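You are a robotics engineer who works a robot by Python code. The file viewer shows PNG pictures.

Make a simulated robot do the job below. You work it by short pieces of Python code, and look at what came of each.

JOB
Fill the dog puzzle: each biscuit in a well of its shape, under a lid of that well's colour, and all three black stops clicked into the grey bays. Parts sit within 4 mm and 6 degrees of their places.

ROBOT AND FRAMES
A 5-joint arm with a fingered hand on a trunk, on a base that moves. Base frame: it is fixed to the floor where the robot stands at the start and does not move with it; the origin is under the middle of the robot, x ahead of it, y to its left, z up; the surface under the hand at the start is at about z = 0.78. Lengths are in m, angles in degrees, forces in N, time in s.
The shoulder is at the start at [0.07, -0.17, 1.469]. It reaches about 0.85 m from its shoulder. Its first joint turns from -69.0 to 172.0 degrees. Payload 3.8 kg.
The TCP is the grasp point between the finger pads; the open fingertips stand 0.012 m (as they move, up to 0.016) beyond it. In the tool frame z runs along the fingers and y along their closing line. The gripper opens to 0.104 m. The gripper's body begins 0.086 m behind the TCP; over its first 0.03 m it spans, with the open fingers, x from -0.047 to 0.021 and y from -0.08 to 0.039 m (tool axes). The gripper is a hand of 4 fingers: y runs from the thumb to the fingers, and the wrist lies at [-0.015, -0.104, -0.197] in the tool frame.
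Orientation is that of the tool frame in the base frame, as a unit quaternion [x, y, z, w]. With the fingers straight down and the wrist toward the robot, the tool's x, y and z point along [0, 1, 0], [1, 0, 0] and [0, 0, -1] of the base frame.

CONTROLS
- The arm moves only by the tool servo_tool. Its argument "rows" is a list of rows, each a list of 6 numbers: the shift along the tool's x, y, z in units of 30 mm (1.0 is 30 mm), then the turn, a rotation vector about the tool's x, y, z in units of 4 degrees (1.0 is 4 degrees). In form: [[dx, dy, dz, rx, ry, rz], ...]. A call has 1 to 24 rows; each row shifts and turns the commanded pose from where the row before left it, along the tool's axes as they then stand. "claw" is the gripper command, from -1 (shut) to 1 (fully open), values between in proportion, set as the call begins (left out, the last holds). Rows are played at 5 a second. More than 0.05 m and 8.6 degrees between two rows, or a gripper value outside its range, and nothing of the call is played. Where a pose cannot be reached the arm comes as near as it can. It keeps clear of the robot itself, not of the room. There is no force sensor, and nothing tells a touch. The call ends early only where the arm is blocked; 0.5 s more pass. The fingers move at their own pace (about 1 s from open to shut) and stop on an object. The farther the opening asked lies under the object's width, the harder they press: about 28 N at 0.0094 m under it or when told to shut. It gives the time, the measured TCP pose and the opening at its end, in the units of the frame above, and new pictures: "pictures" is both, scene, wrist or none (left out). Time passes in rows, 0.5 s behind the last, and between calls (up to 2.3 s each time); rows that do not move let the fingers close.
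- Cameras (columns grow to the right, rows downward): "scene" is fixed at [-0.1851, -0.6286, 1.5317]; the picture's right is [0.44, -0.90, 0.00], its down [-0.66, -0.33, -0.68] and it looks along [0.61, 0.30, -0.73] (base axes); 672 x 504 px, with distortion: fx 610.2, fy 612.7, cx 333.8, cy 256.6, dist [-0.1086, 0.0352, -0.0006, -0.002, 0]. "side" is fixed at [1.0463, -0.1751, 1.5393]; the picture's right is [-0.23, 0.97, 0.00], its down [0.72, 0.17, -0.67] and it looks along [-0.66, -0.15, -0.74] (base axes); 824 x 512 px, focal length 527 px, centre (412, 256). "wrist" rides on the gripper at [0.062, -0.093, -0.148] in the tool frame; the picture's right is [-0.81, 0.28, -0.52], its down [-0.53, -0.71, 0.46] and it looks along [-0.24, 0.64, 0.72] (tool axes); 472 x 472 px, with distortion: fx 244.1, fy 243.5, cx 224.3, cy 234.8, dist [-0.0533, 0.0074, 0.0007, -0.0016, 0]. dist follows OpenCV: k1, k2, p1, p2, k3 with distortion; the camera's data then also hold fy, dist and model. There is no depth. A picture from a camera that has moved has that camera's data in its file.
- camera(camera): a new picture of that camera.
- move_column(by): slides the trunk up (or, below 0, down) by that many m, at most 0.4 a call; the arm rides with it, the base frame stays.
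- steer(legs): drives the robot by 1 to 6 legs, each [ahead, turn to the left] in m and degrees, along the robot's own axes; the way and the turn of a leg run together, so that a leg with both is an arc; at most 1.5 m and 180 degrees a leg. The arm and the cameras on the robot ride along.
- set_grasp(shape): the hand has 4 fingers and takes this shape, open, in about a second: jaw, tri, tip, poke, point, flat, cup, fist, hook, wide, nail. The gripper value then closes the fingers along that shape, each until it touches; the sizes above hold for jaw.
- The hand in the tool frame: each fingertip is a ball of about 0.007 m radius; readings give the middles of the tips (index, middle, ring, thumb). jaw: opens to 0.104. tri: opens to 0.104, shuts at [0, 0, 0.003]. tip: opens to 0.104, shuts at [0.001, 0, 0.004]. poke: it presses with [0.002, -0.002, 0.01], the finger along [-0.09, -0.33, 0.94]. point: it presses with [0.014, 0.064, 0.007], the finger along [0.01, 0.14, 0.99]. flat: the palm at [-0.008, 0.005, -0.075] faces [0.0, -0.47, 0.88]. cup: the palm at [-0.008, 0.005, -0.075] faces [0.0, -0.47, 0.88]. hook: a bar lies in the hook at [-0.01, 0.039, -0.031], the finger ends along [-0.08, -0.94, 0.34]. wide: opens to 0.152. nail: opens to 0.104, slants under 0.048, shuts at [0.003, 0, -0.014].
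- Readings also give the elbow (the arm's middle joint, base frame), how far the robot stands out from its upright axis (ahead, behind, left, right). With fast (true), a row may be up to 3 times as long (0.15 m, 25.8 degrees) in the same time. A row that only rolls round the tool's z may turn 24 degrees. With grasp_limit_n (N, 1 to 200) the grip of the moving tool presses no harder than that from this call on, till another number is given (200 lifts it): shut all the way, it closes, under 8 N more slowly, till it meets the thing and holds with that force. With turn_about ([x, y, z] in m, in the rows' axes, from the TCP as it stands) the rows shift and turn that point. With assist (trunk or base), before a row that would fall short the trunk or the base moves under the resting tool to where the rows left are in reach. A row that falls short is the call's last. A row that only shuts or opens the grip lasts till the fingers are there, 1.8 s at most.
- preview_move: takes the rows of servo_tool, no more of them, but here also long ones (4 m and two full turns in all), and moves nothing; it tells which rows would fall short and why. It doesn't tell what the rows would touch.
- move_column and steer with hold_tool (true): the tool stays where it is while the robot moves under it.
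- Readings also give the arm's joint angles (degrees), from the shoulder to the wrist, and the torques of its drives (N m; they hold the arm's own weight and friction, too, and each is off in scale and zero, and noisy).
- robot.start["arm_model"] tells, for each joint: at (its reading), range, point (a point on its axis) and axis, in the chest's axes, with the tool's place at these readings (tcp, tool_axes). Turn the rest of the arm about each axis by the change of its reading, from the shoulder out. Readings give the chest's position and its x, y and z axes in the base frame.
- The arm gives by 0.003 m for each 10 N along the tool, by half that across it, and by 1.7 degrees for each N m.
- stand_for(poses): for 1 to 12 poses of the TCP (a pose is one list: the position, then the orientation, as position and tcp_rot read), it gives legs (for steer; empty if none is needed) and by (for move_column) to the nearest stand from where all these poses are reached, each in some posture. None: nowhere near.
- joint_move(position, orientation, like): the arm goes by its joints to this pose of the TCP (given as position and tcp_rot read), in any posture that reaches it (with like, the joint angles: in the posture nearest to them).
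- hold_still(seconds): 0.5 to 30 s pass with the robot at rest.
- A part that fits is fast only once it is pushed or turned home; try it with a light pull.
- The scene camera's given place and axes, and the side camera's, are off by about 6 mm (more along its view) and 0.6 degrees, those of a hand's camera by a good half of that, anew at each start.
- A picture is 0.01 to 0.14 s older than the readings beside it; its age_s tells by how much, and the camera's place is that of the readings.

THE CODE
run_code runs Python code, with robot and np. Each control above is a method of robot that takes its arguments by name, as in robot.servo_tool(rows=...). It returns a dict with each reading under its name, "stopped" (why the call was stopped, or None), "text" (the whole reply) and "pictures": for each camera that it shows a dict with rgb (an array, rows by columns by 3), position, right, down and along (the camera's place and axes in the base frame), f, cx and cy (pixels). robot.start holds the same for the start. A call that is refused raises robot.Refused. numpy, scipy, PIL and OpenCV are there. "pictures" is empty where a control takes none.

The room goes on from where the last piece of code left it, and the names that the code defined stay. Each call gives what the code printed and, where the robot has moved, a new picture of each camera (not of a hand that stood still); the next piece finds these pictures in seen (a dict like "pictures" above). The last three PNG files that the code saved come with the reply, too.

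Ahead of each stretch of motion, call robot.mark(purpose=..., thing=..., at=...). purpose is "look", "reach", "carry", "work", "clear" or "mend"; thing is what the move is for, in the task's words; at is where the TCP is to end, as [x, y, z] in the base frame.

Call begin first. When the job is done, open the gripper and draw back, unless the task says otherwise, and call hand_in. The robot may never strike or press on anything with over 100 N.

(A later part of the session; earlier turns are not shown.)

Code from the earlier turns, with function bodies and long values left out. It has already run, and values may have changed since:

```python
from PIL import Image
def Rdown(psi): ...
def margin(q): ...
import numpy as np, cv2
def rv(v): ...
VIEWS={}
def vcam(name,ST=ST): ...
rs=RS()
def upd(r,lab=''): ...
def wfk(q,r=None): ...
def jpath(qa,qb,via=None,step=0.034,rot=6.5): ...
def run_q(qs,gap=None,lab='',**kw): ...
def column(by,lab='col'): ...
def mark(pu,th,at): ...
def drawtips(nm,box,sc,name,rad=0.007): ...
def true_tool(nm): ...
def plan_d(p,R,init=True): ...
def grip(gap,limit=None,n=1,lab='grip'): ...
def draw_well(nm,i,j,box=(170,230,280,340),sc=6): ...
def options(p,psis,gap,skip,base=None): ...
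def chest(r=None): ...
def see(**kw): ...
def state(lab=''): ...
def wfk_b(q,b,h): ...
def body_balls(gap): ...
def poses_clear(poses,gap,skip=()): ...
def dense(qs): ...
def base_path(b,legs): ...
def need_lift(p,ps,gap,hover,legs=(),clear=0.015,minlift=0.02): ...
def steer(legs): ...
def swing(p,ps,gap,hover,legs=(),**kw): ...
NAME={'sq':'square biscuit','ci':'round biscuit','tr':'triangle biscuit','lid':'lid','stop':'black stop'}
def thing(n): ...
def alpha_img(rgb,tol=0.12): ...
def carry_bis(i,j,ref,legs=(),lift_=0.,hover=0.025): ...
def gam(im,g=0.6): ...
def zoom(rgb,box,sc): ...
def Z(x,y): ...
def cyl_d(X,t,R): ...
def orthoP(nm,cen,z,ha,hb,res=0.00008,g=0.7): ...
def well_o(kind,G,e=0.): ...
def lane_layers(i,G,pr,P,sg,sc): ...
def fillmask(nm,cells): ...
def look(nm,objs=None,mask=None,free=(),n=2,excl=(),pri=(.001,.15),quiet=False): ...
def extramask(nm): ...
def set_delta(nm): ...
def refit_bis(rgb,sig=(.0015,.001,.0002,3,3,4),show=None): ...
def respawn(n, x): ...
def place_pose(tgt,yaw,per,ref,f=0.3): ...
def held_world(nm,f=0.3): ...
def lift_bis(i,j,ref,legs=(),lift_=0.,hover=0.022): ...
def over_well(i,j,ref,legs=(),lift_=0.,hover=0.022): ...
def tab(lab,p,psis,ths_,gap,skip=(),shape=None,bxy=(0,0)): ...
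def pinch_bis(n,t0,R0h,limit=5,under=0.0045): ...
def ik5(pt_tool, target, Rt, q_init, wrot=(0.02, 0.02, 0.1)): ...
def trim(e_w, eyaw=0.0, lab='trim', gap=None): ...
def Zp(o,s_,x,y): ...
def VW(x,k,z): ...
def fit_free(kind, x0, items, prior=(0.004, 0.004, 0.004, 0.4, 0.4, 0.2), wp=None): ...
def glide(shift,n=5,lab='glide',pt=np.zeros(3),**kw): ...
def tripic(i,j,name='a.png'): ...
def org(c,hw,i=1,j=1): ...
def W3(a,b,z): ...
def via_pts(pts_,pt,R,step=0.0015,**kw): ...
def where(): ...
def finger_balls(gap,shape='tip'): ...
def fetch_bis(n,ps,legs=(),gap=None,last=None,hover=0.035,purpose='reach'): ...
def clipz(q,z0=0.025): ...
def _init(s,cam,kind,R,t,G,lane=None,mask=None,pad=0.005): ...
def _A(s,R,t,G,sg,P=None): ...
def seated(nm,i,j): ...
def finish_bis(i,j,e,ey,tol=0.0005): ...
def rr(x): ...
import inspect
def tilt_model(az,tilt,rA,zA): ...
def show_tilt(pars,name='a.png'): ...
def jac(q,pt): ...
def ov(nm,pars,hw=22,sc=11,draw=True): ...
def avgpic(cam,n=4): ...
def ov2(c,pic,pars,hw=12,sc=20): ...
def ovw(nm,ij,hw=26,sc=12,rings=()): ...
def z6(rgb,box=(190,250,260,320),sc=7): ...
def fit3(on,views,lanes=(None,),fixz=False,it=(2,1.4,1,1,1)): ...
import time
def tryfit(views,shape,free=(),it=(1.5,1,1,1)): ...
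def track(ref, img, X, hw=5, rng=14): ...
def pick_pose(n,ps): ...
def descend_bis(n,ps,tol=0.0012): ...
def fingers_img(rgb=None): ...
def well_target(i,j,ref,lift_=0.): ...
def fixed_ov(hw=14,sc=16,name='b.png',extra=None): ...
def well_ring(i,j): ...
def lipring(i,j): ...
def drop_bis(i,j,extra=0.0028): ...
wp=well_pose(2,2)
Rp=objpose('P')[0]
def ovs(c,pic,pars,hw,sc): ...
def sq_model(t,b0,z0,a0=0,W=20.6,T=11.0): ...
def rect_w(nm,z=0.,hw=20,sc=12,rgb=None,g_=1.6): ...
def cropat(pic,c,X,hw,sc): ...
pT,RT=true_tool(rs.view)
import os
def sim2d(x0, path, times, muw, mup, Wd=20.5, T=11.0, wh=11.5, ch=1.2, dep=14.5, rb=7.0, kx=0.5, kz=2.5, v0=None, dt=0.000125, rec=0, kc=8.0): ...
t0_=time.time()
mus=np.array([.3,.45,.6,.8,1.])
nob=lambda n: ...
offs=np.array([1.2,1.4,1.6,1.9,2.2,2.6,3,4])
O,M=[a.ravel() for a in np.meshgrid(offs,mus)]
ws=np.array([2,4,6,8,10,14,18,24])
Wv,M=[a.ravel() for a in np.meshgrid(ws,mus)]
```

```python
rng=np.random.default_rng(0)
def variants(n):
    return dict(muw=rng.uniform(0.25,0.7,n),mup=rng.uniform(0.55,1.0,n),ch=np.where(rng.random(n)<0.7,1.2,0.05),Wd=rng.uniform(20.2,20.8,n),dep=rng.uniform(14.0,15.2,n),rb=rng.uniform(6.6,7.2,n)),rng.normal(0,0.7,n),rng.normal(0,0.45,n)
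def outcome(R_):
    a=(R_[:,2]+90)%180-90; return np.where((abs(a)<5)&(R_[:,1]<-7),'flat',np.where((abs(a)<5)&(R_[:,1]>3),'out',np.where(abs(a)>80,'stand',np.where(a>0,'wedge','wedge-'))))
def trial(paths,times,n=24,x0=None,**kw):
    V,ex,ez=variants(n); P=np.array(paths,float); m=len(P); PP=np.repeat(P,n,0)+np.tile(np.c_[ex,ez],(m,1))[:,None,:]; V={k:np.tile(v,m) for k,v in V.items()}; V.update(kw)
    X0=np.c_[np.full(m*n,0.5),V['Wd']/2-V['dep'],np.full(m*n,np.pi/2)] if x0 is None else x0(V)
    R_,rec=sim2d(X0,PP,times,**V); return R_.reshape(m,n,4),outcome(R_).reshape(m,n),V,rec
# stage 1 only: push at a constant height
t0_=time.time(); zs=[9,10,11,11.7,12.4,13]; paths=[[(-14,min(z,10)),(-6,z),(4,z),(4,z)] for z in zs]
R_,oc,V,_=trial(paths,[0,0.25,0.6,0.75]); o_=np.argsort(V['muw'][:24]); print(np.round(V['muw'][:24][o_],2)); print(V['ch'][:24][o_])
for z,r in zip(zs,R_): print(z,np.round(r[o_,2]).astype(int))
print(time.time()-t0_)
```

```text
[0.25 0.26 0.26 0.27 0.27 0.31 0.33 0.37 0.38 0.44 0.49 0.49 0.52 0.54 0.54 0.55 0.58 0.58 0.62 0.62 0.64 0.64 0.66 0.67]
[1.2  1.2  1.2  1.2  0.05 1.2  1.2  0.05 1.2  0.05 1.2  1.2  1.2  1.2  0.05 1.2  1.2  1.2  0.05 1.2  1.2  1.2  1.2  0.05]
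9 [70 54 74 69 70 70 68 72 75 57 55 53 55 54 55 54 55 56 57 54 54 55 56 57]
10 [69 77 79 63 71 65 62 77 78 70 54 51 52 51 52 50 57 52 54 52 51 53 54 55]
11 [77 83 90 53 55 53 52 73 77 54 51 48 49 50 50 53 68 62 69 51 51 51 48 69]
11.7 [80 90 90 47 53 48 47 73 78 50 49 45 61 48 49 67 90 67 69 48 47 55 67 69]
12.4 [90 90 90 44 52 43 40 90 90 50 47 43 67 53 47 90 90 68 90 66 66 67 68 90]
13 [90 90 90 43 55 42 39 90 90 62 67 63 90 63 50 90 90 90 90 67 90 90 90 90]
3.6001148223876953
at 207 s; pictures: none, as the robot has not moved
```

```python
def lean_state(t):
    # leaning on the near rim, lowest edge on the floor; t=None: as far down as the far wall lets it
    def f(V):
        W_,dep,ch=V['Wd'],V['dep'],V['ch']; out=np.zeros((len(W_),3)); ts=np.radians(np.arange(80,25,-0.25))
        for i in range(len(W_)):
            zA=-dep[i]+W_[i]*np.sin(ts); cA=np.where(zA<0,11.5+np.maximum(zA+ch[i],0)-W_[i]*np.cos(ts),99)
            c1=np.where(zA>=-ch[i],11.5-(dep[i]-ch[i])/np.tan(ts),99); c2=np.where(zA>=0,11.5+ch[i]-dep[i]/np.tan(ts),99); C=np.minimum(np.minimum(cA,c1),c2)
            ok=C-11*np.sin(ts)>=-11.5; k=np.argmin(ok)-1 if not ok.all() else len(ts)-1
            if t is not None: k=min(k,np.argmin(abs(ts-np.radians(t))))
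            a=ts[k]; out[i]=[C[k]+W_[i]/2*np.cos(a)-5.5*np.sin(a),-dep[i]+W_[i]/2*np.sin(a)+5.5*np.cos(a),a]
        return out
    return f
def cem(x0,mean,sd,times,score,iters=7,m=60,n=24):
    mean=np.array(mean,float); sd=np.ones_like(mean)*sd
    for it in range(iters):
        P=mean+sd*rng.normal(size=(m,)+mean.shape); P[0]=mean; last=P[:,-1:]+[0,14]; PP=np.concatenate([P[:,:1]+[-1,6],P,last,last],1)
        R_,oc,V,_=trial(PP,times,n,x0); sc=score(oc,R_); el=np.argsort(-sc)[:10]; 
        if it in(0,iters-1): print('  it',it,'mean path',dict(zip(*np.unique(oc[0],return_counts=True))),'best %.2f'%sc[el[0]])
        mean=P[el].mean(0); sd=0.75*P[el].std(0)+0.25*sd
    print('  ',np.round(mean,1).tolist()); return mean
T5=[0,0.12,0.4,0.65,0.9,1.1,1.2,1.4]
sc_flat=lambda oc,R_: (oc=='flat').mean(1)
t0_=time.time()
for t in (None,44):
    print('start',t,np.round(np.degrees(lean_state(t)(variants(6)[0])[:,2]))); cem(lean_state(t),[(-2,12),(5,11.5),(10,15),(13,15.5),(13,13)],1.8,T5,sc_flat,iters=4,m=50,n=20)
print(time.time()-t0_)
```

```text
start None [34. 36. 32. 38. 32. 36.]
  it 0 mean path {np.str_('flat'): np.int64(1), np.str_('wedge'): np.int64(18), np.str_('wedge-'): np.int64(1)} best 0.95
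  it 3 mean path {np.str_('flat'): np.int64(20)} best 1.00
   [[-2.1, 12.7], [6.8, 6.2], [10.0, 13.5], [12.0, 15.4], [11.8, 12.9]]
start 44 [44. 44. 44. 44. 44. 44.]
  it 0 mean path {np.str_('flat'): np.int64(6), np.str_('stand'): np.int64(5), np.str_('wedge'): np.int64(6), np.str_('wedge-'): np.int64(3)} best 0.60
  it 3 mean path {np.str_('flat'): np.int64(10), np.str_('stand'): np.int64(2), np.str_('wedge'): np.int64(4), np.str_('wedge-'): np.int64(4)} best 0.85
   [[-2.3, 11.6], [6.8, 7.3], [11.9, 19.8], [12.3, 16.8], [13.5, 13.0]]
142.7255334854126
at 207 s; pictures: none, as the robot has not moved
```

```python
src=inspect.getsource(sim2d).replace("K=np.array([[kc]*12+[2.5]],f4)","K=np.array([[kc]*12+[2.5*SF]],f4); kx=kx*f4(SF); kz=kz*f4(SF)").replace("mf=f4(2e-5)","mf=f4(2e-5*SF)").replace("kc=8.","kc=14.").replace("dt=1.25e-4","dt=1.1e-4")
SF=0.14; exec(src)
t0_=time.time()
paths=[[(-14,7.6),(-7,z1),(-2,z2),(3,z3),(3,z3)] for z1,z2,z3 in ((8.5,10,10.5),(8.5,10.5,11.3),(8.5,11,12),(9.5,11.3,12.4),(8,9.5,11.8))]
R_,oc,V,_=trial(paths,[0,0.25,0.45,0.7,0.85],n=30); o_=np.argsort(V['muw'][:30]); print(np.round(V['muw'][:30][o_]*100).astype(int)); print(np.round(V['ch'][:30][o_]).astype(int))
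for p_,r in zip(paths,R_): print(p_[3],np.round(r[o_,2]).astype(int)); print('   z',np.round(r[o_,1]).astype(int))
print(time.time()-t0_)
```

```text
[26 26 26 26 27 28 29 31 34 35 38 39 39 40 42 43 44 44 47 48 51 52 52 52 52 54 58 63 65 69]
[1 1 1 1 1 1 1 0 1 1 1 1 1 1 1 0 0 1 1 1 1 0 1 0 0 1 0 1 1 1]
(3, 10.5) [48 51 48 47 48 51 53 51 50 46 52 49 53 47 47 54 55 53 52 52 54 54 53 54 54 53 51 47 51 51]
   z [-2 -3 -2 -2 -1 -2 -2 -1 -2 -1 -2 -2 -2 -1 -2 -1 -1 -2 -2 -1 -2 -2 -1 -1 -1 -1 -1  0 -1 -1]
(3, 11.3) [44 47 44 44 43 47 48 45 46 44 49 47 50 45 45 51 51 50 48 50 50 52 49 51 52 50 48 45 49 49]
   z [-2 -3 -1 -2 -1 -2 -2 -1 -1 -1 -2 -2 -1 -1 -2 -1 -1 -2 -1 -1 -1 -1 -1 -1  0 -1  0  0 -1 -1]
(3, 12) [42 46 40 42 38 45 45 40 45 43 49 47 47 45 45 48 48 47 46 48 48 50 47 49 50 47 45 44 47 47]
   z [-1 -3 -1 -2  0 -2 -2  0 -1 -1 -2 -2 -1 -1 -2  0 -1 -2 -1  0 -1 -1 -1 -1  0 -1  0  0  0  0]
(3, 12.4) [42 50 41 45 38 47 45 40 45 43 49 48 47 45 45 47 47 46 46 46 48 50 47 50 49 46 46 44 47 47]
   z [-1 -3 -1 -2  0 -2 -2  0 -1 -1 -2 -2 -1 -1 -2  0 -1 -2 -1 -1 -1 -1 -1 -1  0 -1  0  0  0 -1]
(3, 11.8) [41 43 41 42 42 42 44 43 42 43 45 43 45 40 40 43 45 45 45 44 45 44 45 44 44 44 41 39 42 43]
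   z [-1 -2 -1 -2 -1 -1 -1  0 -1 -1 -1 -1 -1  0  0  0  0 -1  0  0  0  0  0  0  1  0  0  1  0  0]
4.494654178619385
at 207 s; pictures: none, as the robot has not moved
```

```python
def cem2(x0,pre,mean,sd,times,score,iters=5,m=60,n=24,show=True):
    mean=np.array(mean,float); sd=np.ones_like(mean)*sd
    for it in range(iters):
        P=mean+sd*rng.normal(size=(m,)+mean.shape); P[0]=mean; P[...,1]=np.maximum(P[...,1],7.4); last=P[:,-1:]+[0,14]; PP=np.concatenate([np.tile(pre,(m,1,1)),P,last,last],1)
        R_,oc,V,_=trial(PP,times,n,x0); sc=score(oc,R_); el=np.argsort(-sc)[:9]
        print('  it',it,{str(a):int(b) for a,b in zip(*np.unique(oc[0],return_counts=True))},'F %.1f'%(np.median(R_[0,:,3])/SF),'best %.2f'%sc[el[0]],np.round(P[el[0]],1).tolist())
        mean=P[el].mean(0); sd=0.75*P[el].std(0)+0.25*sd
    print('  ',np.round(mean,1).tolist()); return mean,sd
sc2=lambda oc,R_: ((oc=='flat')*1.0+(oc=='out')*0.55-(R_[...,3]/SF>12)*0.5-(oc=='wedge-')*0.2).mean(1)
T6=[0,0.2,0.35,0.55,0.75,0.95,1.1,1.2,1.35]
t0_=time.time(); mA,sA=cem2(None,[(-14,7.6),(-7,8)],[(-2,9.5),(3,11.8),(10,15),(14,15),(14,12)],np.array([[1,.8],[2,1],[2.5,1.5],[3,1.5],[3,2]]),T6,sc2,iters=6,m=60,n=24); print(time.time()-t0_)
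```

```text
it 0 {'out': 5, 'stand': 8, 'wedge': 1, 'wedge-': 10} F 7.0 best 0.50 [[-0.8, 8.8], [2.1, 12.4], [11.1, 12.7], [20.1, 15.9], [18.0, 12.0]]
  it 1 {'out': 14, 'stand': 7, 'wedge-': 3} F 6.9 best 0.48 [[-1.2, 8.4], [2.2, 11.3], [10.9, 13.6], [18.6, 16.0], [17.9, 13.9]]
  it 2 {'out': 19, 'stand': 4, 'wedge-': 1} F 5.9 best 0.46 [[0.0, 9.3], [3.9, 11.0], [9.6, 14.1], [11.2, 14.8], [21.5, 14.8]]
  it 3 {'out': 20, 'stand': 4} F 4.7 best 0.48 [[-0.6, 8.6], [1.7, 11.2], [13.6, 14.4], [23.0, 15.3], [18.6, 13.5]]
  it 4 {'out': 20, 'stand': 4} F 4.4 best 0.46 [[-1.1, 8.7], [2.9, 11.0], [11.5, 14.1], [18.9, 15.9], [20.0, 15.3]]
  it 5 {'out': 24} F 4.1 best 0.55 [[-1.4, 8.8], [3.5, 11.2], [10.7, 14.2], [18.9, 16.0], [20.1, 15.5]]
   [[-1.7, 8.8], [3.4, 11.1], [11.0, 14.2], [19.0, 15.9], [20.6, 16.0]]
121.3997790813446
at 207 s; pictures: none, as the robot has not moved
```

```python
sc3=lambda oc,R_: ((oc=='flat')*1.0-(R_[...,3]/SF>15)*0.5).mean(1)
t0_=time.time(); mB,sB=cem2(None,[(-14,7.6),(-7,8.5)],[(-2,11),(3,12.5),(4,11),(10,14.5),(11,11)],np.array([[1,1],[2,1],[3,2],[3,1.5],[3,2]]),T6,sc3,iters=6,m=70,n=20); print(time.time()-t0_)
```

```text
it 0 {'stand': 13, 'wedge-': 7} F 6.2 best 0.00 [[-2.0, 11.0], [3.0, 12.5], [4.0, 11.0], [10.0, 14.5], [11.0, 11.0]]
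  it 1 {'stand': 11, 'wedge': 2, 'wedge-': 7} F 7.1 best 0.00 [[-1.5, 10.8], [1.5, 12.9], [4.4, 10.7], [10.8, 15.0], [12.3, 11.3]]
  it 2 {'out': 3, 'stand': 11, 'wedge-': 6} F 7.9 best 0.00 [[-1.0, 10.8], [1.1, 13.1], [4.4, 10.8], [10.7, 14.2], [13.9, 10.9]]
  it 3 {'out': 4, 'stand': 5, 'wedge': 1, 'wedge-': 10} F 8.2 best 0.00 [[-0.6, 10.7], [0.4, 13.1], [4.8, 11.3], [10.1, 14.7], [13.5, 10.4]]
  it 4 {'out': 4, 'stand': 9, 'wedge': 1, 'wedge-': 6} F 7.7 best 0.00 [[-1.0, 10.5], [0.6, 12.5], [5.6, 11.5], [8.9, 14.6], [12.9, 9.9]]
  it 5 {'out': 6, 'stand': 6, 'wedge-': 8} F 8.0 best 0.00 [[-0.9, 10.4], [0.6, 12.3], [5.8, 11.5], [9.1, 14.7], [13.8, 10.2]]
   [[-1.4, 10.5], [0.1, 12.3], [6.0, 11.3], [10.0, 14.7], [15.0, 10.2]]
128.26732182502747
at 207 s; pictures: none, as the robot has not moved
```

```python
def show_path(P,T,n=200,**kw):
    R_,oc,V,rec=trial([P],T,n,rec=450,**kw); o=oc[0]; print({str(a):int(b) for a,b in zip(*np.unique(o,return_counts=True))},'x of out',np.round(np.percentile(R_[0,o=='out',0],[2,20,50,80,98]),1) if (o=='out').any() else None,'F',np.round(np.percentile(R_[0,:,3],[50,95])/SF,1))
    return R_,o,V,rec
for P in ([(-14,7.6),(-7,8),(-1.7,8.8),(3.4,11.1),(11,14.2),(19,15.9),(26,16.0),(26,30),(26,30)],[(-14,7.6),(-7,8),(-1.7,8.8),(3.4,11.1),(11,14.2),(19,15.6),(30,15.6),(30,30),(30,30)],[(-14,7.6),(-7,8),(-1.7,8.6),(3.4,10.4),(11,13.5),(19,15.3),(30,15.5),(30,30),(30,30)]):
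    T=[0,0.2,0.35,0.55,0.8,1.05,1.35,1.5,1.7]; R_,o,V,rec=show_path(P,T)
    print('   failures: muw',np.round(V['muw'][o!='out'],2)[:14],'mup',np.round(V['mup'][o!='out'],2)[:14],np.round(R_[0,o!='out'][:14,:3]).astype(int).tolist())
print(np.round(np.c_[np.arange(len(rec))*450*1.1e-4,np.median(rec,1)[:,:5],np.median(rec,1)[:,5]/SF,np.std(rec[:,:,2],1)],1))
R_,o,V,rec=show_path(P,T,mup=rng.uniform(0.35,0.6,200),muw=rng.uniform(0.25,0.45,200))
```

```text
{'out': 176, 'stand': 21, 'wedge-': 3} x of out [20.3 21.9 23.  24.1 26.2] F [4.3 5.2]
   failures: muw [0.61 0.64 0.65 0.6  0.6  0.64 0.68 0.61 0.67 0.65 0.66 0.66 0.68 0.69] mup [0.61 0.65 0.64 0.61 0.55 0.73 0.77 0.56 0.73 0.64 0.73 0.63 0.65 0.64] [[-2, -5, 90], [-2, -5, 90], [-2, -4, 90], [-2, -4, 90], [-5, -5, 90], [-3, -5, 90], [-2, -3, 135], [-2, -5, 91], [-1, -4, 93], [-2, -4, 90], [-5, -5, 90], [-6, -4, 90], [-2, -4, 90], [-3, -4, 90]]
{'out': 178, 'stand': 22} x of out [23.8 26.1 27.3 28.8 30.8] F [4.3 5.1]
   failures: muw [0.7  0.64 0.68 0.65 0.68 0.65 0.63 0.62 0.68 0.58 0.6  0.66 0.62 0.61] mup [0.56 0.67 0.56 0.67 0.67 0.66 0.63 0.59 0.65 0.62 0.58 0.67 0.7  0.64] [[-2, -4, 90], [-2, -5, 90], [-2, -4, 90], [-2, -5, 90], [-2, -4, 90], [-1, -4, 90], [-6, -4, 90], [-6, -4, 90], [-6, -5, 90], [-2, -4, 90], [-1, -4, 91], [-2, -5, 90], [-5, -4, 90], [-2, -5, 90]]
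{'out': 175, 'stand': 23, 'wedge-': 2} x of out [23.7 25.6 27.  28.4 30.6] F [4.9 5.8]
   failures: muw [0.67 0.68 0.67 0.63 0.65 0.57 0.55 0.58 0.66 0.57 0.66 0.68 0.67 0.63] mup [0.59 0.66 0.71 0.62 0.71 0.61 0.59 0.64 0.64 0.6  0.55 0.7  0.6  0.6 ] [[-2, -4, 90], [-6, -4, 90], [-1, -4, 90], [-2, -4, 90], [-1, -3, 110], [-2, -5, 90], [0, -4, 90], [-3, -3, 126], [-1, -4, 90], [-6, -4, 90], [-2, -5, 90], [22, 10, -90], [-6, -4, 90], [-2, -5, 90]]
[[  0.    0.5  -4.3  90.  -14.    7.6   0.    0. ]
 [  0.    0.5  -4.3  90.  -12.7   7.7   0.    0.2]
 [  0.1   0.7  -4.2  89.2 -11.2   7.9   0.2   1.3]
 [  0.1   1.6  -4.   85.9  -9.6   8.    0.1   2.9]
 [  0.2   2.7  -3.7  79.6  -7.7   8.1   0.1   4.5]
 [  0.2   3.8  -3.4  74.5  -5.9   8.2   0.1   6. ]
 [  0.3   4.6  -3.2  69.5  -4.4   8.5   0.3   6.8]
 [  0.3   4.7  -3.   66.5  -3.6   8.7   0.9   6.5]
 [  0.4   4.6  -2.5  62.6  -3.    9.3   1.3   5.9]
 [  0.4   4.5  -2.   58.3  -2.3   9.8   1.7   4.7]
 [  0.5   4.3  -1.4  53.8  -1.4  10.4   2.    3.1]
 [  0.5   4.3  -0.8  48.9  -0.6  11.    2.4   3. ]
 [  0.6   4.3  -0.2  44.1   0.2  11.6   2.7   2.3]
 [  0.6   4.3   0.6  38.1   1.2  12.3   3.1   2.6]
 [  0.7   4.5   1.6  31.3   2.4  13.2   3.5   2.8]
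 [  0.7   4.8   2.6  23.4   3.8  14.    4.    3.1]
 [  0.8   5.3   3.8  14.5   5.5  14.9   4.3   3.7]
 [  0.8   6.1   4.9   4.6   7.4  15.6   4.6   3.8]
 [  0.9   6.8   5.4   0.2   8.9  16.    4.6   1. ]
 [  0.9   8.5   5.5  -0.   10.7  16.2   4.2   0.2]
 [  1.   10.5   5.5  -0.1  12.8  16.4   3.8   2. ]
 [  1.   12.7   5.5  -0.1  15.   16.6   3.4   4.9]
 [  1.1  14.6   5.5  -0.1  16.9  16.7   3.2   8.7]
 [  1.1  16.5   5.5  -0.1  18.8  16.7   3.1  12.3]
 [  1.2  18.3   5.5  -0.1  20.7  16.7   3.   14.3]
 [  1.2  20.2   5.5  -0.1  22.5  16.6   3.   15.1]
 [  1.3  22.    5.5  -0.1  24.4  16.6   2.9  13.9]
 [  1.3  23.9   5.5  -0.1  26.3  16.7   2.9  15.5]
 [  1.4  26.5   5.5  -0.   29.4  18.5   0.   21.9]
 [  1.4  26.7   5.5   0.   30.   23.3   0.   28.3]
 [  1.5  26.7   5.5   0.   30.   28.    0.   30.4]
 [  1.5  26.7   5.5   0.   30.   30.    0.   29.8]
 [  1.6  26.7   5.5   0.   30.   30.    0.   30.9]
 [  1.6  26.7   5.5   0.   30.   30.    0.   31.1]
 [  1.7  26.7   5.5   0.   30.   30.    0.   31. ]]
{'out': 172, 'stand': 28} x of out [22.9 25.9 27.  28.5 29.9] F [4.9 5.9]
at 207 s; pictures: none, as the robot has not moved
```

```python
ib_=np.array([0.0006,0.0192,0.004]); Rt_=Rdown(72.1)@rv(np.radians([5,-1.5,0])); P0=W3(0.1,13.6,7.9)
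mark('mend',NAME['sq'],P0-Rt_@ib_)
q,h=plan_d(P0-Rt_@ib_,Rt_); p_,R_=wfk(q); print('index height before going down',np.round(Rp.T@(p_+R_@ib_+rs.dp-wp)*1000,1),h-chest()[0][2])
qs=jpath(rs.q,q); run_q(qs+[qs[-1]]*2,0.025,'align',grasp_limit_n=200)
see(); pT,RT=true_tool(rs.view); x_=Rp.T@(pT+RT@ib_-wp)*1000; print(np.round(x_,1),rs.r['fingertips'][0],rs.r['fingertips'][3]); fingers_img(VIEWS[rs.view]['cam'].rgb)
if abs(x_[1]-13.6)<1.0:
    column((7.9-x_[2])/1000); tripic(2,2); pT,RT=true_tool(rs.view); print(np.round(Rp.T@(pT+RT@ib_-wp)*1000,1),rs.r['fingertips'][0],rs.r['joint torques'])
```

```text
index height before going down [ 0.1 13.6  6.1] 0.0016403121591914704
[align] t 208 [ 0.5183 -0.24    0.8119] psi 72.2 err [ 5.6 -1.3  2.5] h 1.273 gap 0.0226
  w95 G2:7 G3:9 R1:7 B1:6 T1:14 P0:7 P1:7 P2:9 | true [ 0.518  -0.24    0.8125] psi 72.08 -cmd [ 5.3 -1.3  3.2] [ 0.45 -0.05  0.2 ]
[ 0.3 14.7  7.6] [-0.0007, 0.0193, 0.0036] [0.0, -0.0197, 0.0036]
fingers by picture: gap 23.9 mid -0.13 0.74 0.92
at 208 s; pictures: scene, wrist, side
```

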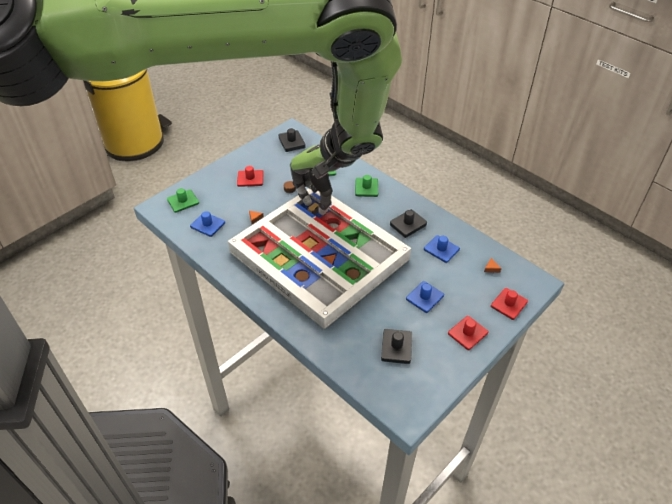

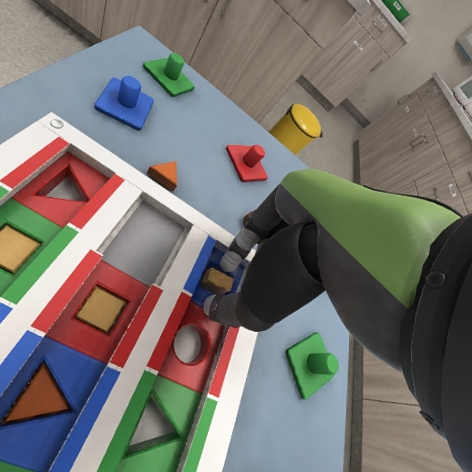

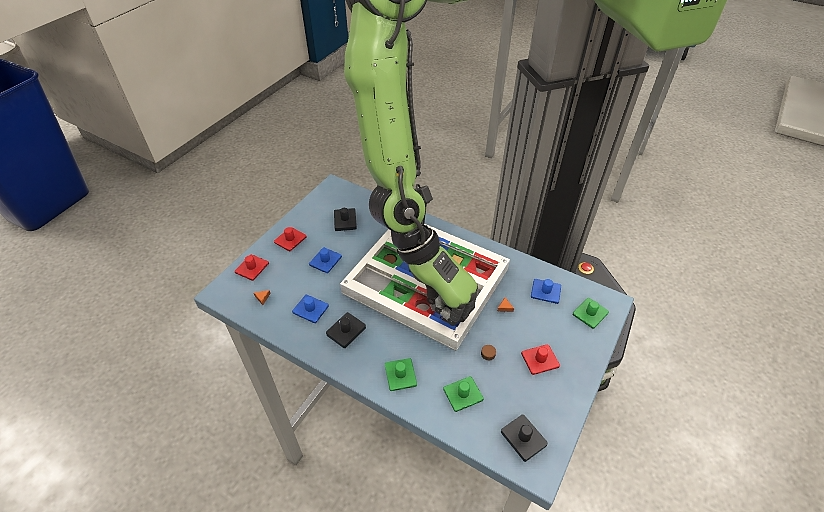

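```python
rs.dp[2]=0.0018; ib_=np.array([0.014,0.063,0.0]); Rt_=Rdown(72.1)@rv(np.radians([0,-1.5,0])); P0=W3(0.1,14.0,7.8)
q,h=plan_d(P0-Rt_@ib_,Rt_); h0=chest()[0][2]; qs=jpath(rs.q,q); zs_=[wfk(x)[0][2] for x in dense(qs)]; print(h-h0,np.round((np.array(zs_)[[0,-1]]-wp[2])*1000,1),round((min(zs_)-wp[2])*1000,1),margin(q))
up=max(0.022,h-h0+0.02); mark('mend',NAME['sq'],P0-Rt_@ib_); column(up)
upd(robot.set_grasp(shape='point')); run_q(qs+[qs[-1]]*2,None,'align')
see(); pT,RT=true_tool(rs.view); print(rs.r['fingertips'],np.round(Rp.T@(pT+RT@ib_-wp)*1000,1)); drawtips(rs.view,(170,170,320,320),6,'a.png')
```

```text
-0.0013632303833266413 [10.1  7.7] 7.7 5.847922567208151
[col] t 209 [ 0.5186 -0.2413  0.8305] psi 72.2 err [ 6.  -2.6 -0.9] h 1.295 gap 0.0234
[align] t 212 [ 0.5166 -0.2884  0.8297] psi 72.2 err [ 5.1 -2.9  0.6] h 1.295 gap 0.0959
  w96 K2:6 G3:8 R1:6 B1:6 P0:6 P1:6 P2:8 | true [ 0.5162 -0.2887  0.8303] psi 72.14 -cmd [ 4.7 -3.2  1.3] [ 0.2  -0.17  0.25]
[[0.0142, 0.0624, 0.0002], [-0.0103, -0.0066, -0.0573], [-0.0243, -0.0097, -0.0631], [0.018, 0.0305, -0.0274]] [ 0.1 12.  30.4]
at 212 s; pictures: scene, wrist, side, a.png
```

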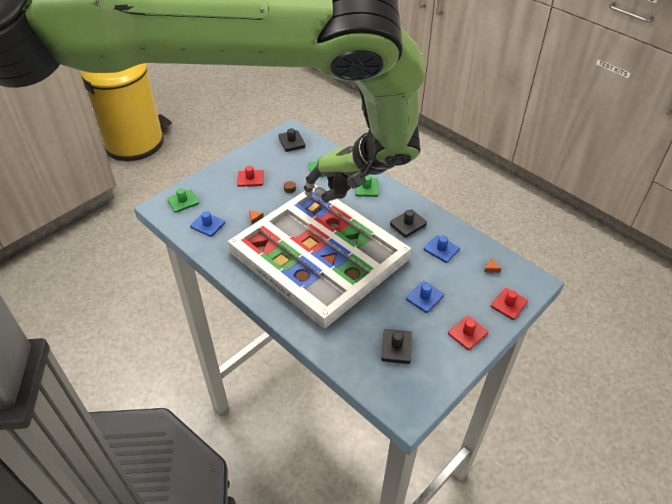

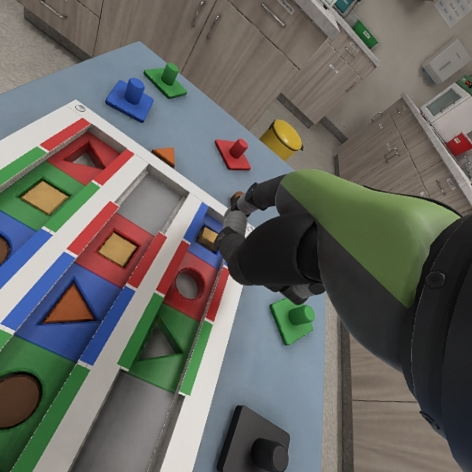

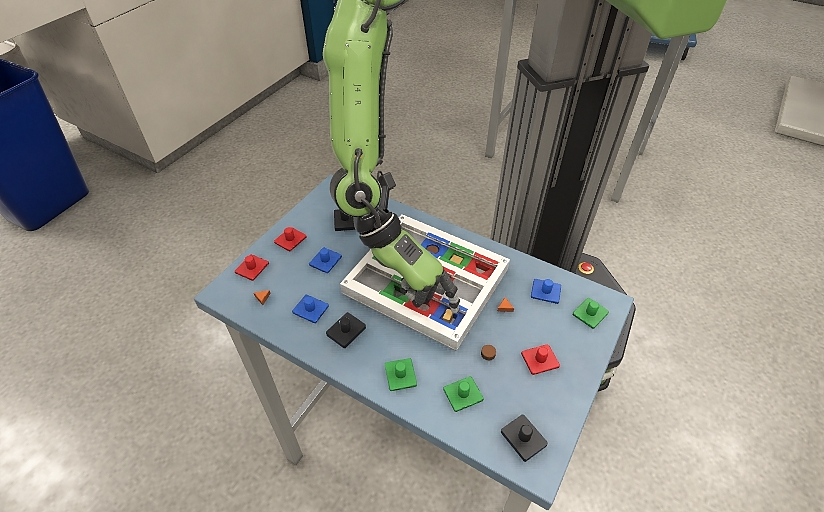

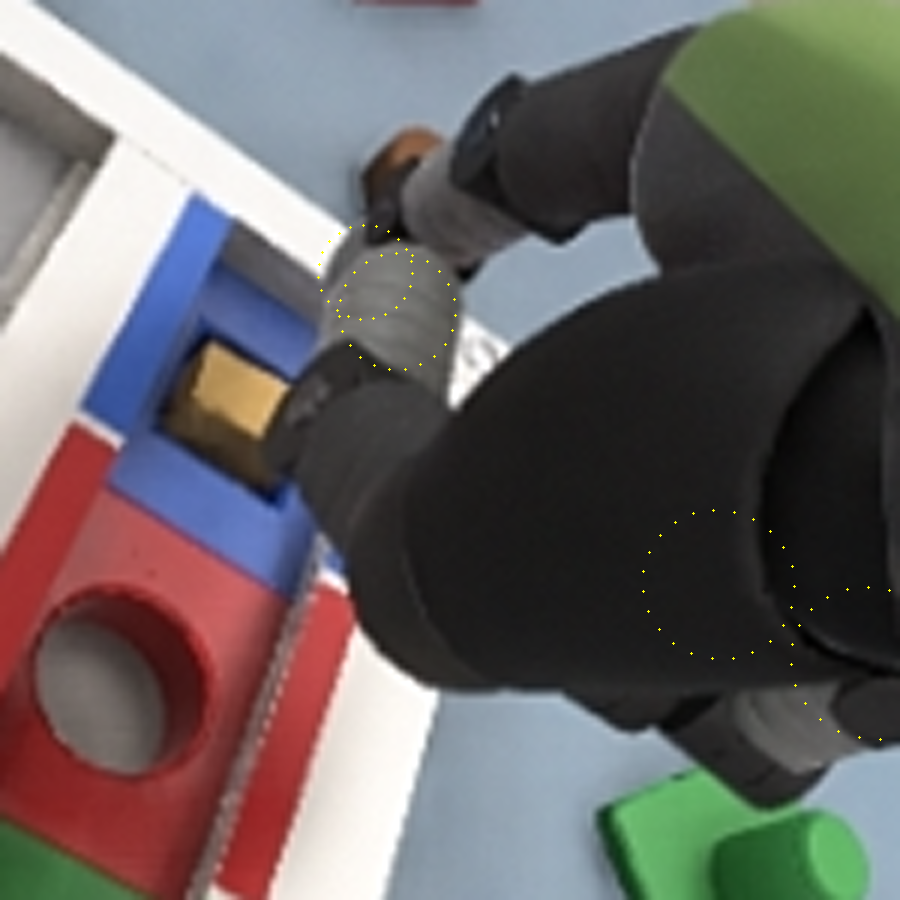

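```python
Image.fromarray(np.hstack([rect_w(rs.view,6,sc=16),rect_w('scene0',6,sc=16,rgb=avgpic('scene')),rect_w('side0',6,sc=16,rgb=avgpic('side'))])).save('c.png')
T=[0,0.2,0.35,0.55,0.8,1.05,1.35,1.5,1.7]
for kx in (0.4,1.0,2.0):
  for P in ([(-14,7.6),(-7,8),(-1.7,8.8),(3.4,11.1),(11,14.2),(19,15.7),(26,15.7),(26,30),(26,30)],[(-14,7.6),(-7,8),(-2.5,8.8),(1.5,11.1),(7.5,14.2),(15,15.7),(24,15.7),(24,30),(24,30)]):
    print(kx,P[4],end=' '); show_path(P,T,n=100,kx=kx,muw=rng.uniform(0.25,0.5,100))
```

```text
0.4 (11, 14.2) {'out': 100} x of out [21.1 21.9 23.1 24.5 25.9] F [4.2 4.9]
0.4 (7.5, 14.2) {'out': 100} x of out [18.2 20.2 21.6 22.7 25.8] F [3.4 4.2]
1.0 (11, 14.2) {'out': 100} x of out [21.4 22.7 23.6 24.7 26.6] F [4.8 5.8]
1.0 (7.5, 14.2) {'out': 100} x of out [19.8 21.1 22.2 23.6 24.8] F [4.  4.9]
2.0 (11, 14.2) {'out': 100} x of out [21.4 22.5 23.7 24.8 26.1] F [5.3 6.3]
2.0 (7.5, 14.2) {'out': 100} x of out [20.1 21.  22.3 23.3 24.7] F [4.  5.2]
at 212 s; pictures: c.png
```

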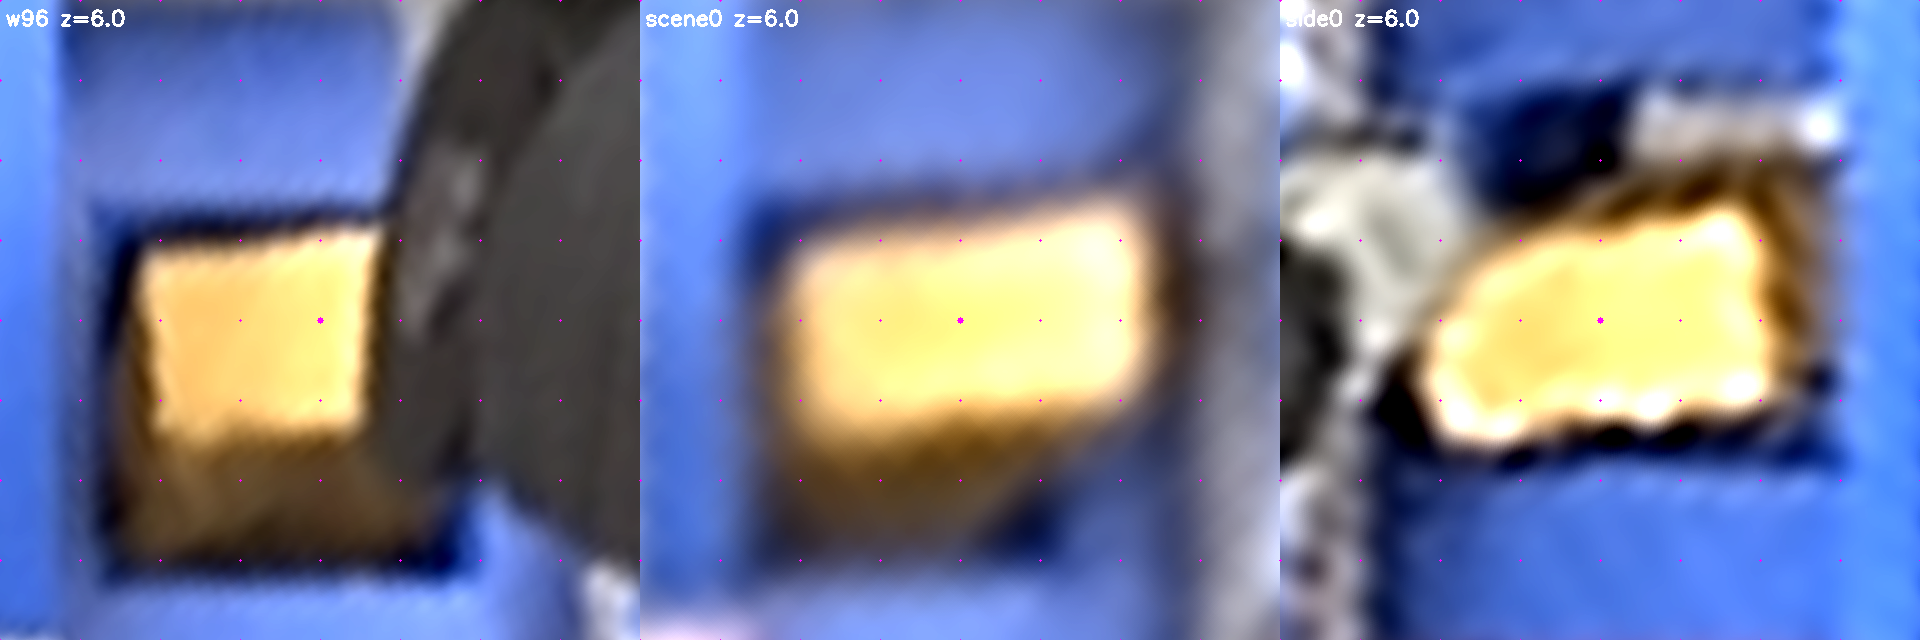

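```python
ib_=np.array([0.0141,0.0627,0.0001]); Rt_=wfk(rs.q)[1]
def ballpos(k=0,nom=None):
    pT,RT=true_tool(rs.view); a=Rp.T@(pT+RT@(ib_ if nom is None else nom)-wp)*1000; print('ball nominal',np.round(a,1),'read',np.round(Rp.T@(pT+RT@rs.r['fingertips'][k]-wp)*1000,1),'torques',rs.r['joint torques']); return a
x_=ballpos(); via_pts([W3(0,14.3,x_[2])],ib_,Rt_,step=0.004); see(); x_=ballpos()
column((7.4-x_[2])/1000); see(); x_=ballpos()
if 6.9<x_[2]<8.6 and 13<x_[1]<16:
    dp_free=rs.dp.copy(); mark('mend',NAME['sq'],W3(0,-3,11)-Rt_@ib_)
    via_pts([W3(0,7,7.9),W3(0,2,8.7),W3(0,-3,11)],ib_,Rt_,step=0.002); tripic(2,2); ballpos()
```

```text
ball nominal [-0.  11.7 30.3] read [-0.1 11.4 30.2] torques [3.08, 5.92, 0.72, -0.26, 0.02, 0.36, 0.1]
2 lean [ 0.03 -0.04  0.  ]
[path] t 213 [ 0.5176 -0.2857  0.8301] psi 72.2 err [ 5.6 -2.7  0.7] h 1.295 gap 0.0959
  w97 K2:6 G3:8 R1:6 B1:6 P0:6 P1:6 P2:8 | true [ 0.5169 -0.2866  0.8307] psi 72.13 -cmd [ 4.9 -3.5  1.4] [ 0.2  -0.05  0.24]
ball nominal [-0.  14.  30.6] read [-0.1 13.7 30.5] torques [4.35, 5.88, 0.63, -0.37, 0.09, 0.37, 0.08]
[col] t 214 [ 0.5173 -0.2849  0.808 ] psi 72.3 err [ 5.2 -1.9  1.6] h 1.272 gap 0.0959
  w98 G3:8 R1:6 B1:6 P0:6 P1:6 P2:7 | true [ 0.5169 -0.2858  0.8081] psi 72.09 -cmd [ 4.9 -2.8  1.7] [ 0.22 -0.09  0.2 ]
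ball nominal [-0.2 14.7  8. ] read [-0.3 14.4  7.9] torques [4.51, 6.17, 0.6, -0.43, 0.06, 0.48, 0.06]
11 lean [-1.12  1.39 -0.04]
[path] t 216 [ 0.5119 -0.3006  0.8103] psi 72.2 err [ 5.2 -0.7  2.3] h 1.272 gap 0.0
  w99 K2:7 G3:9 R1:7 B1:7 P0:7 P1:7 P2:9 | true [ 0.512  -0.3019  0.811 ] psi 72.04 -cmd [ 5.3 -2.   3. ] [ 0.16 -0.22  0.08]
ball nominal [ 0.1 -2.1 12.5] read [ 0.4 -1.  11.8] torques [2.06, 5.08, 0.56, -0.64, 0.1, 0.14, -0.11]
at 216 s; pictures: scene, wrist, side, a.png
```

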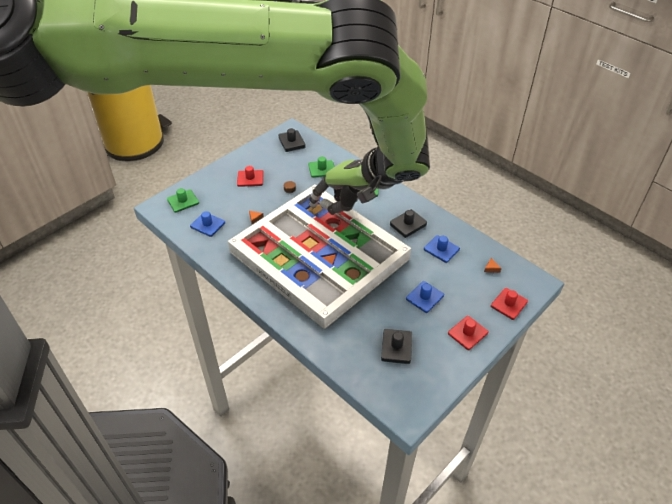

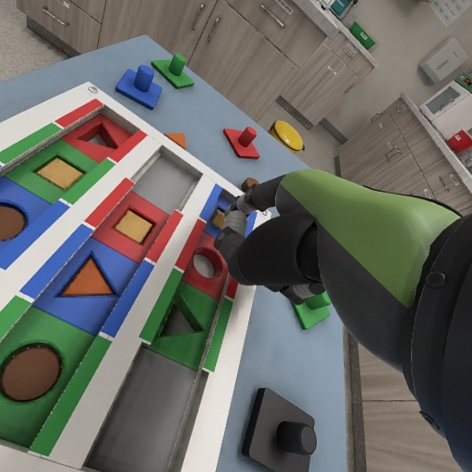

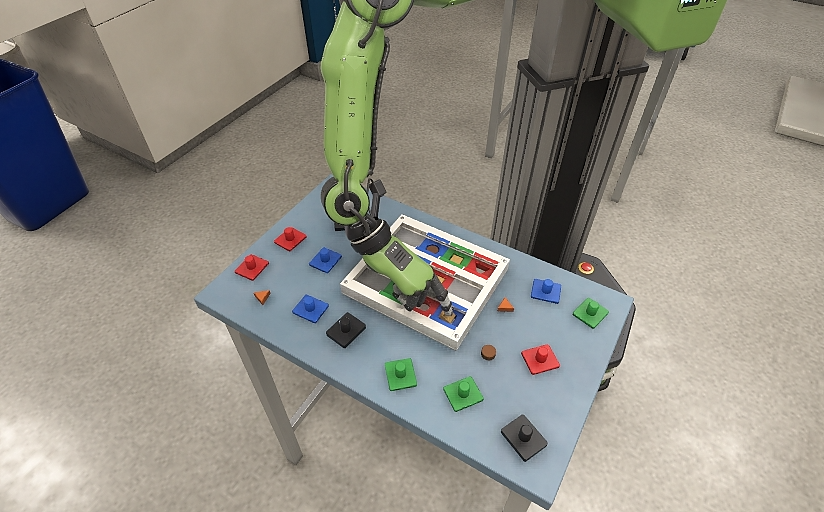

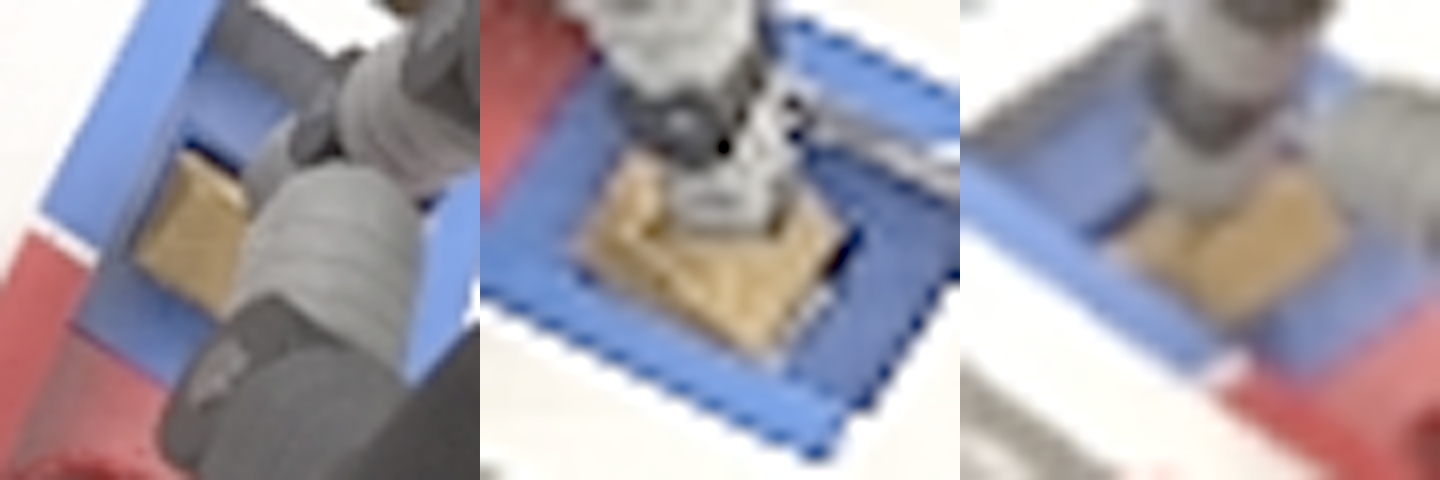

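```python
def sq_model(t,r0,z0,a0=0,W=20.6,T=11.0):
    t=np.radians(t); d=np.array([0,-1.,0]); u=d*np.cos(t)+[0,0,np.sin(t)]; n=-d*np.sin(t)+[0,0,np.cos(t)]; c=np.array([a0,-r0,z0]); s=np.array([W/2,0,0])
    f=np.array([-s-u*W/2,s-u*W/2,s+u*W/2,-s+u*W/2]); return c+f-n*T/2,c+f+n*T/2
def sq_show(cands):
    pw_,pc_,ps_=avgpic('wrist'),avgpic('scene'),avgpic('side')
    Image.fromarray(np.vstack([np.hstack([ovs(c,p,q,h,240//h) for q in [None]+cands]) for c,p,h in ((vcam(rs.view),pw_,24),(vcam('scene0'),pc_,12),(vcam('side0'),ps_,12))])).save('a.png')
sq_show([(38,0.3,-3.5),(30,1.5,-0.8),(38,4.3,0.6)])
```

```text
at 216 s; pictures: a.png
```

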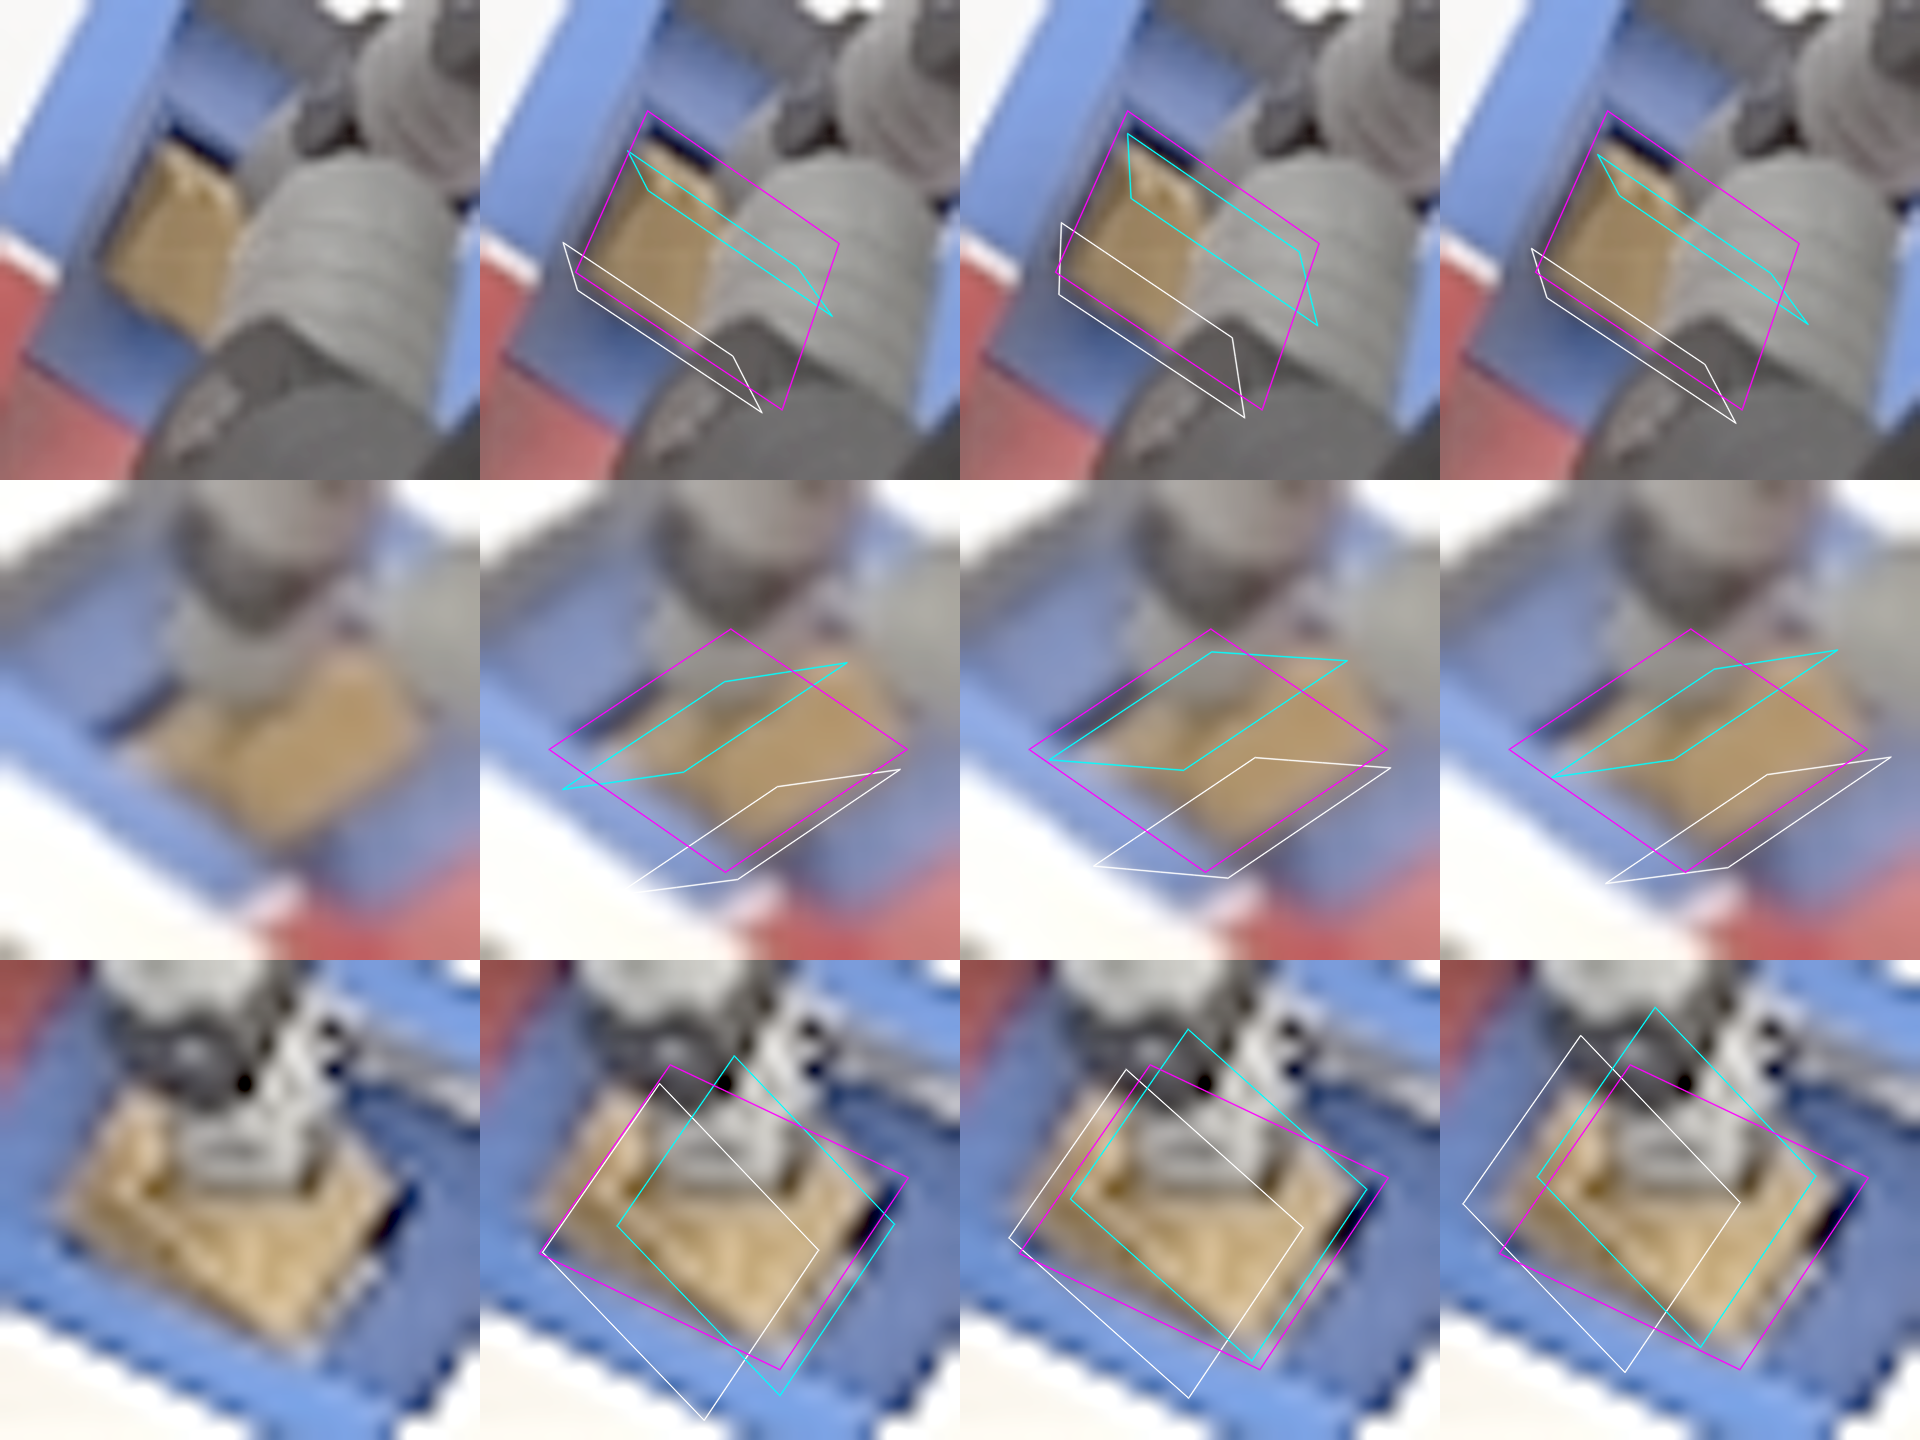

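```python
rs.dp=dp_free.copy(); mark('mend',NAME['sq'],W3(0,-17,15.6)-Rt_@ib_)
via_pts([W3(0,-9.5,13.9),W3(0,-17,15.4)],ib_,Rt_,step=0.002); tripic(2,2,'b.png'); ballpos(); sq_show([(0,8,5.5),(0,11,5.5),(0,14,5.5)])
```

```text
9 lean [-2.11  2.6  -0.08]
[path] t 218 [ 0.507  -0.3158  0.8136] psi 72.0 err [ 4.7 -2.6  2.6] h 1.272 gap 0.0
  w100 K2:7 G3:9 R1:6 B1:7 P0:7 P1:7 P2:9 | true [ 0.5073 -0.315   0.8136] psi 71.95 -cmd [ 5.  -1.8  2.6] [ 0.4  -0.25 -0.03]
ball nominal [ -0.2 -16.1  16.7] read [  0.1 -16.6  16.5] torques [0.9, 5.39, 0.76, -1.14, 0.08, -0.05, -0.06]
at 219 s; pictures: scene, wrist, side, b.png, a.png
```

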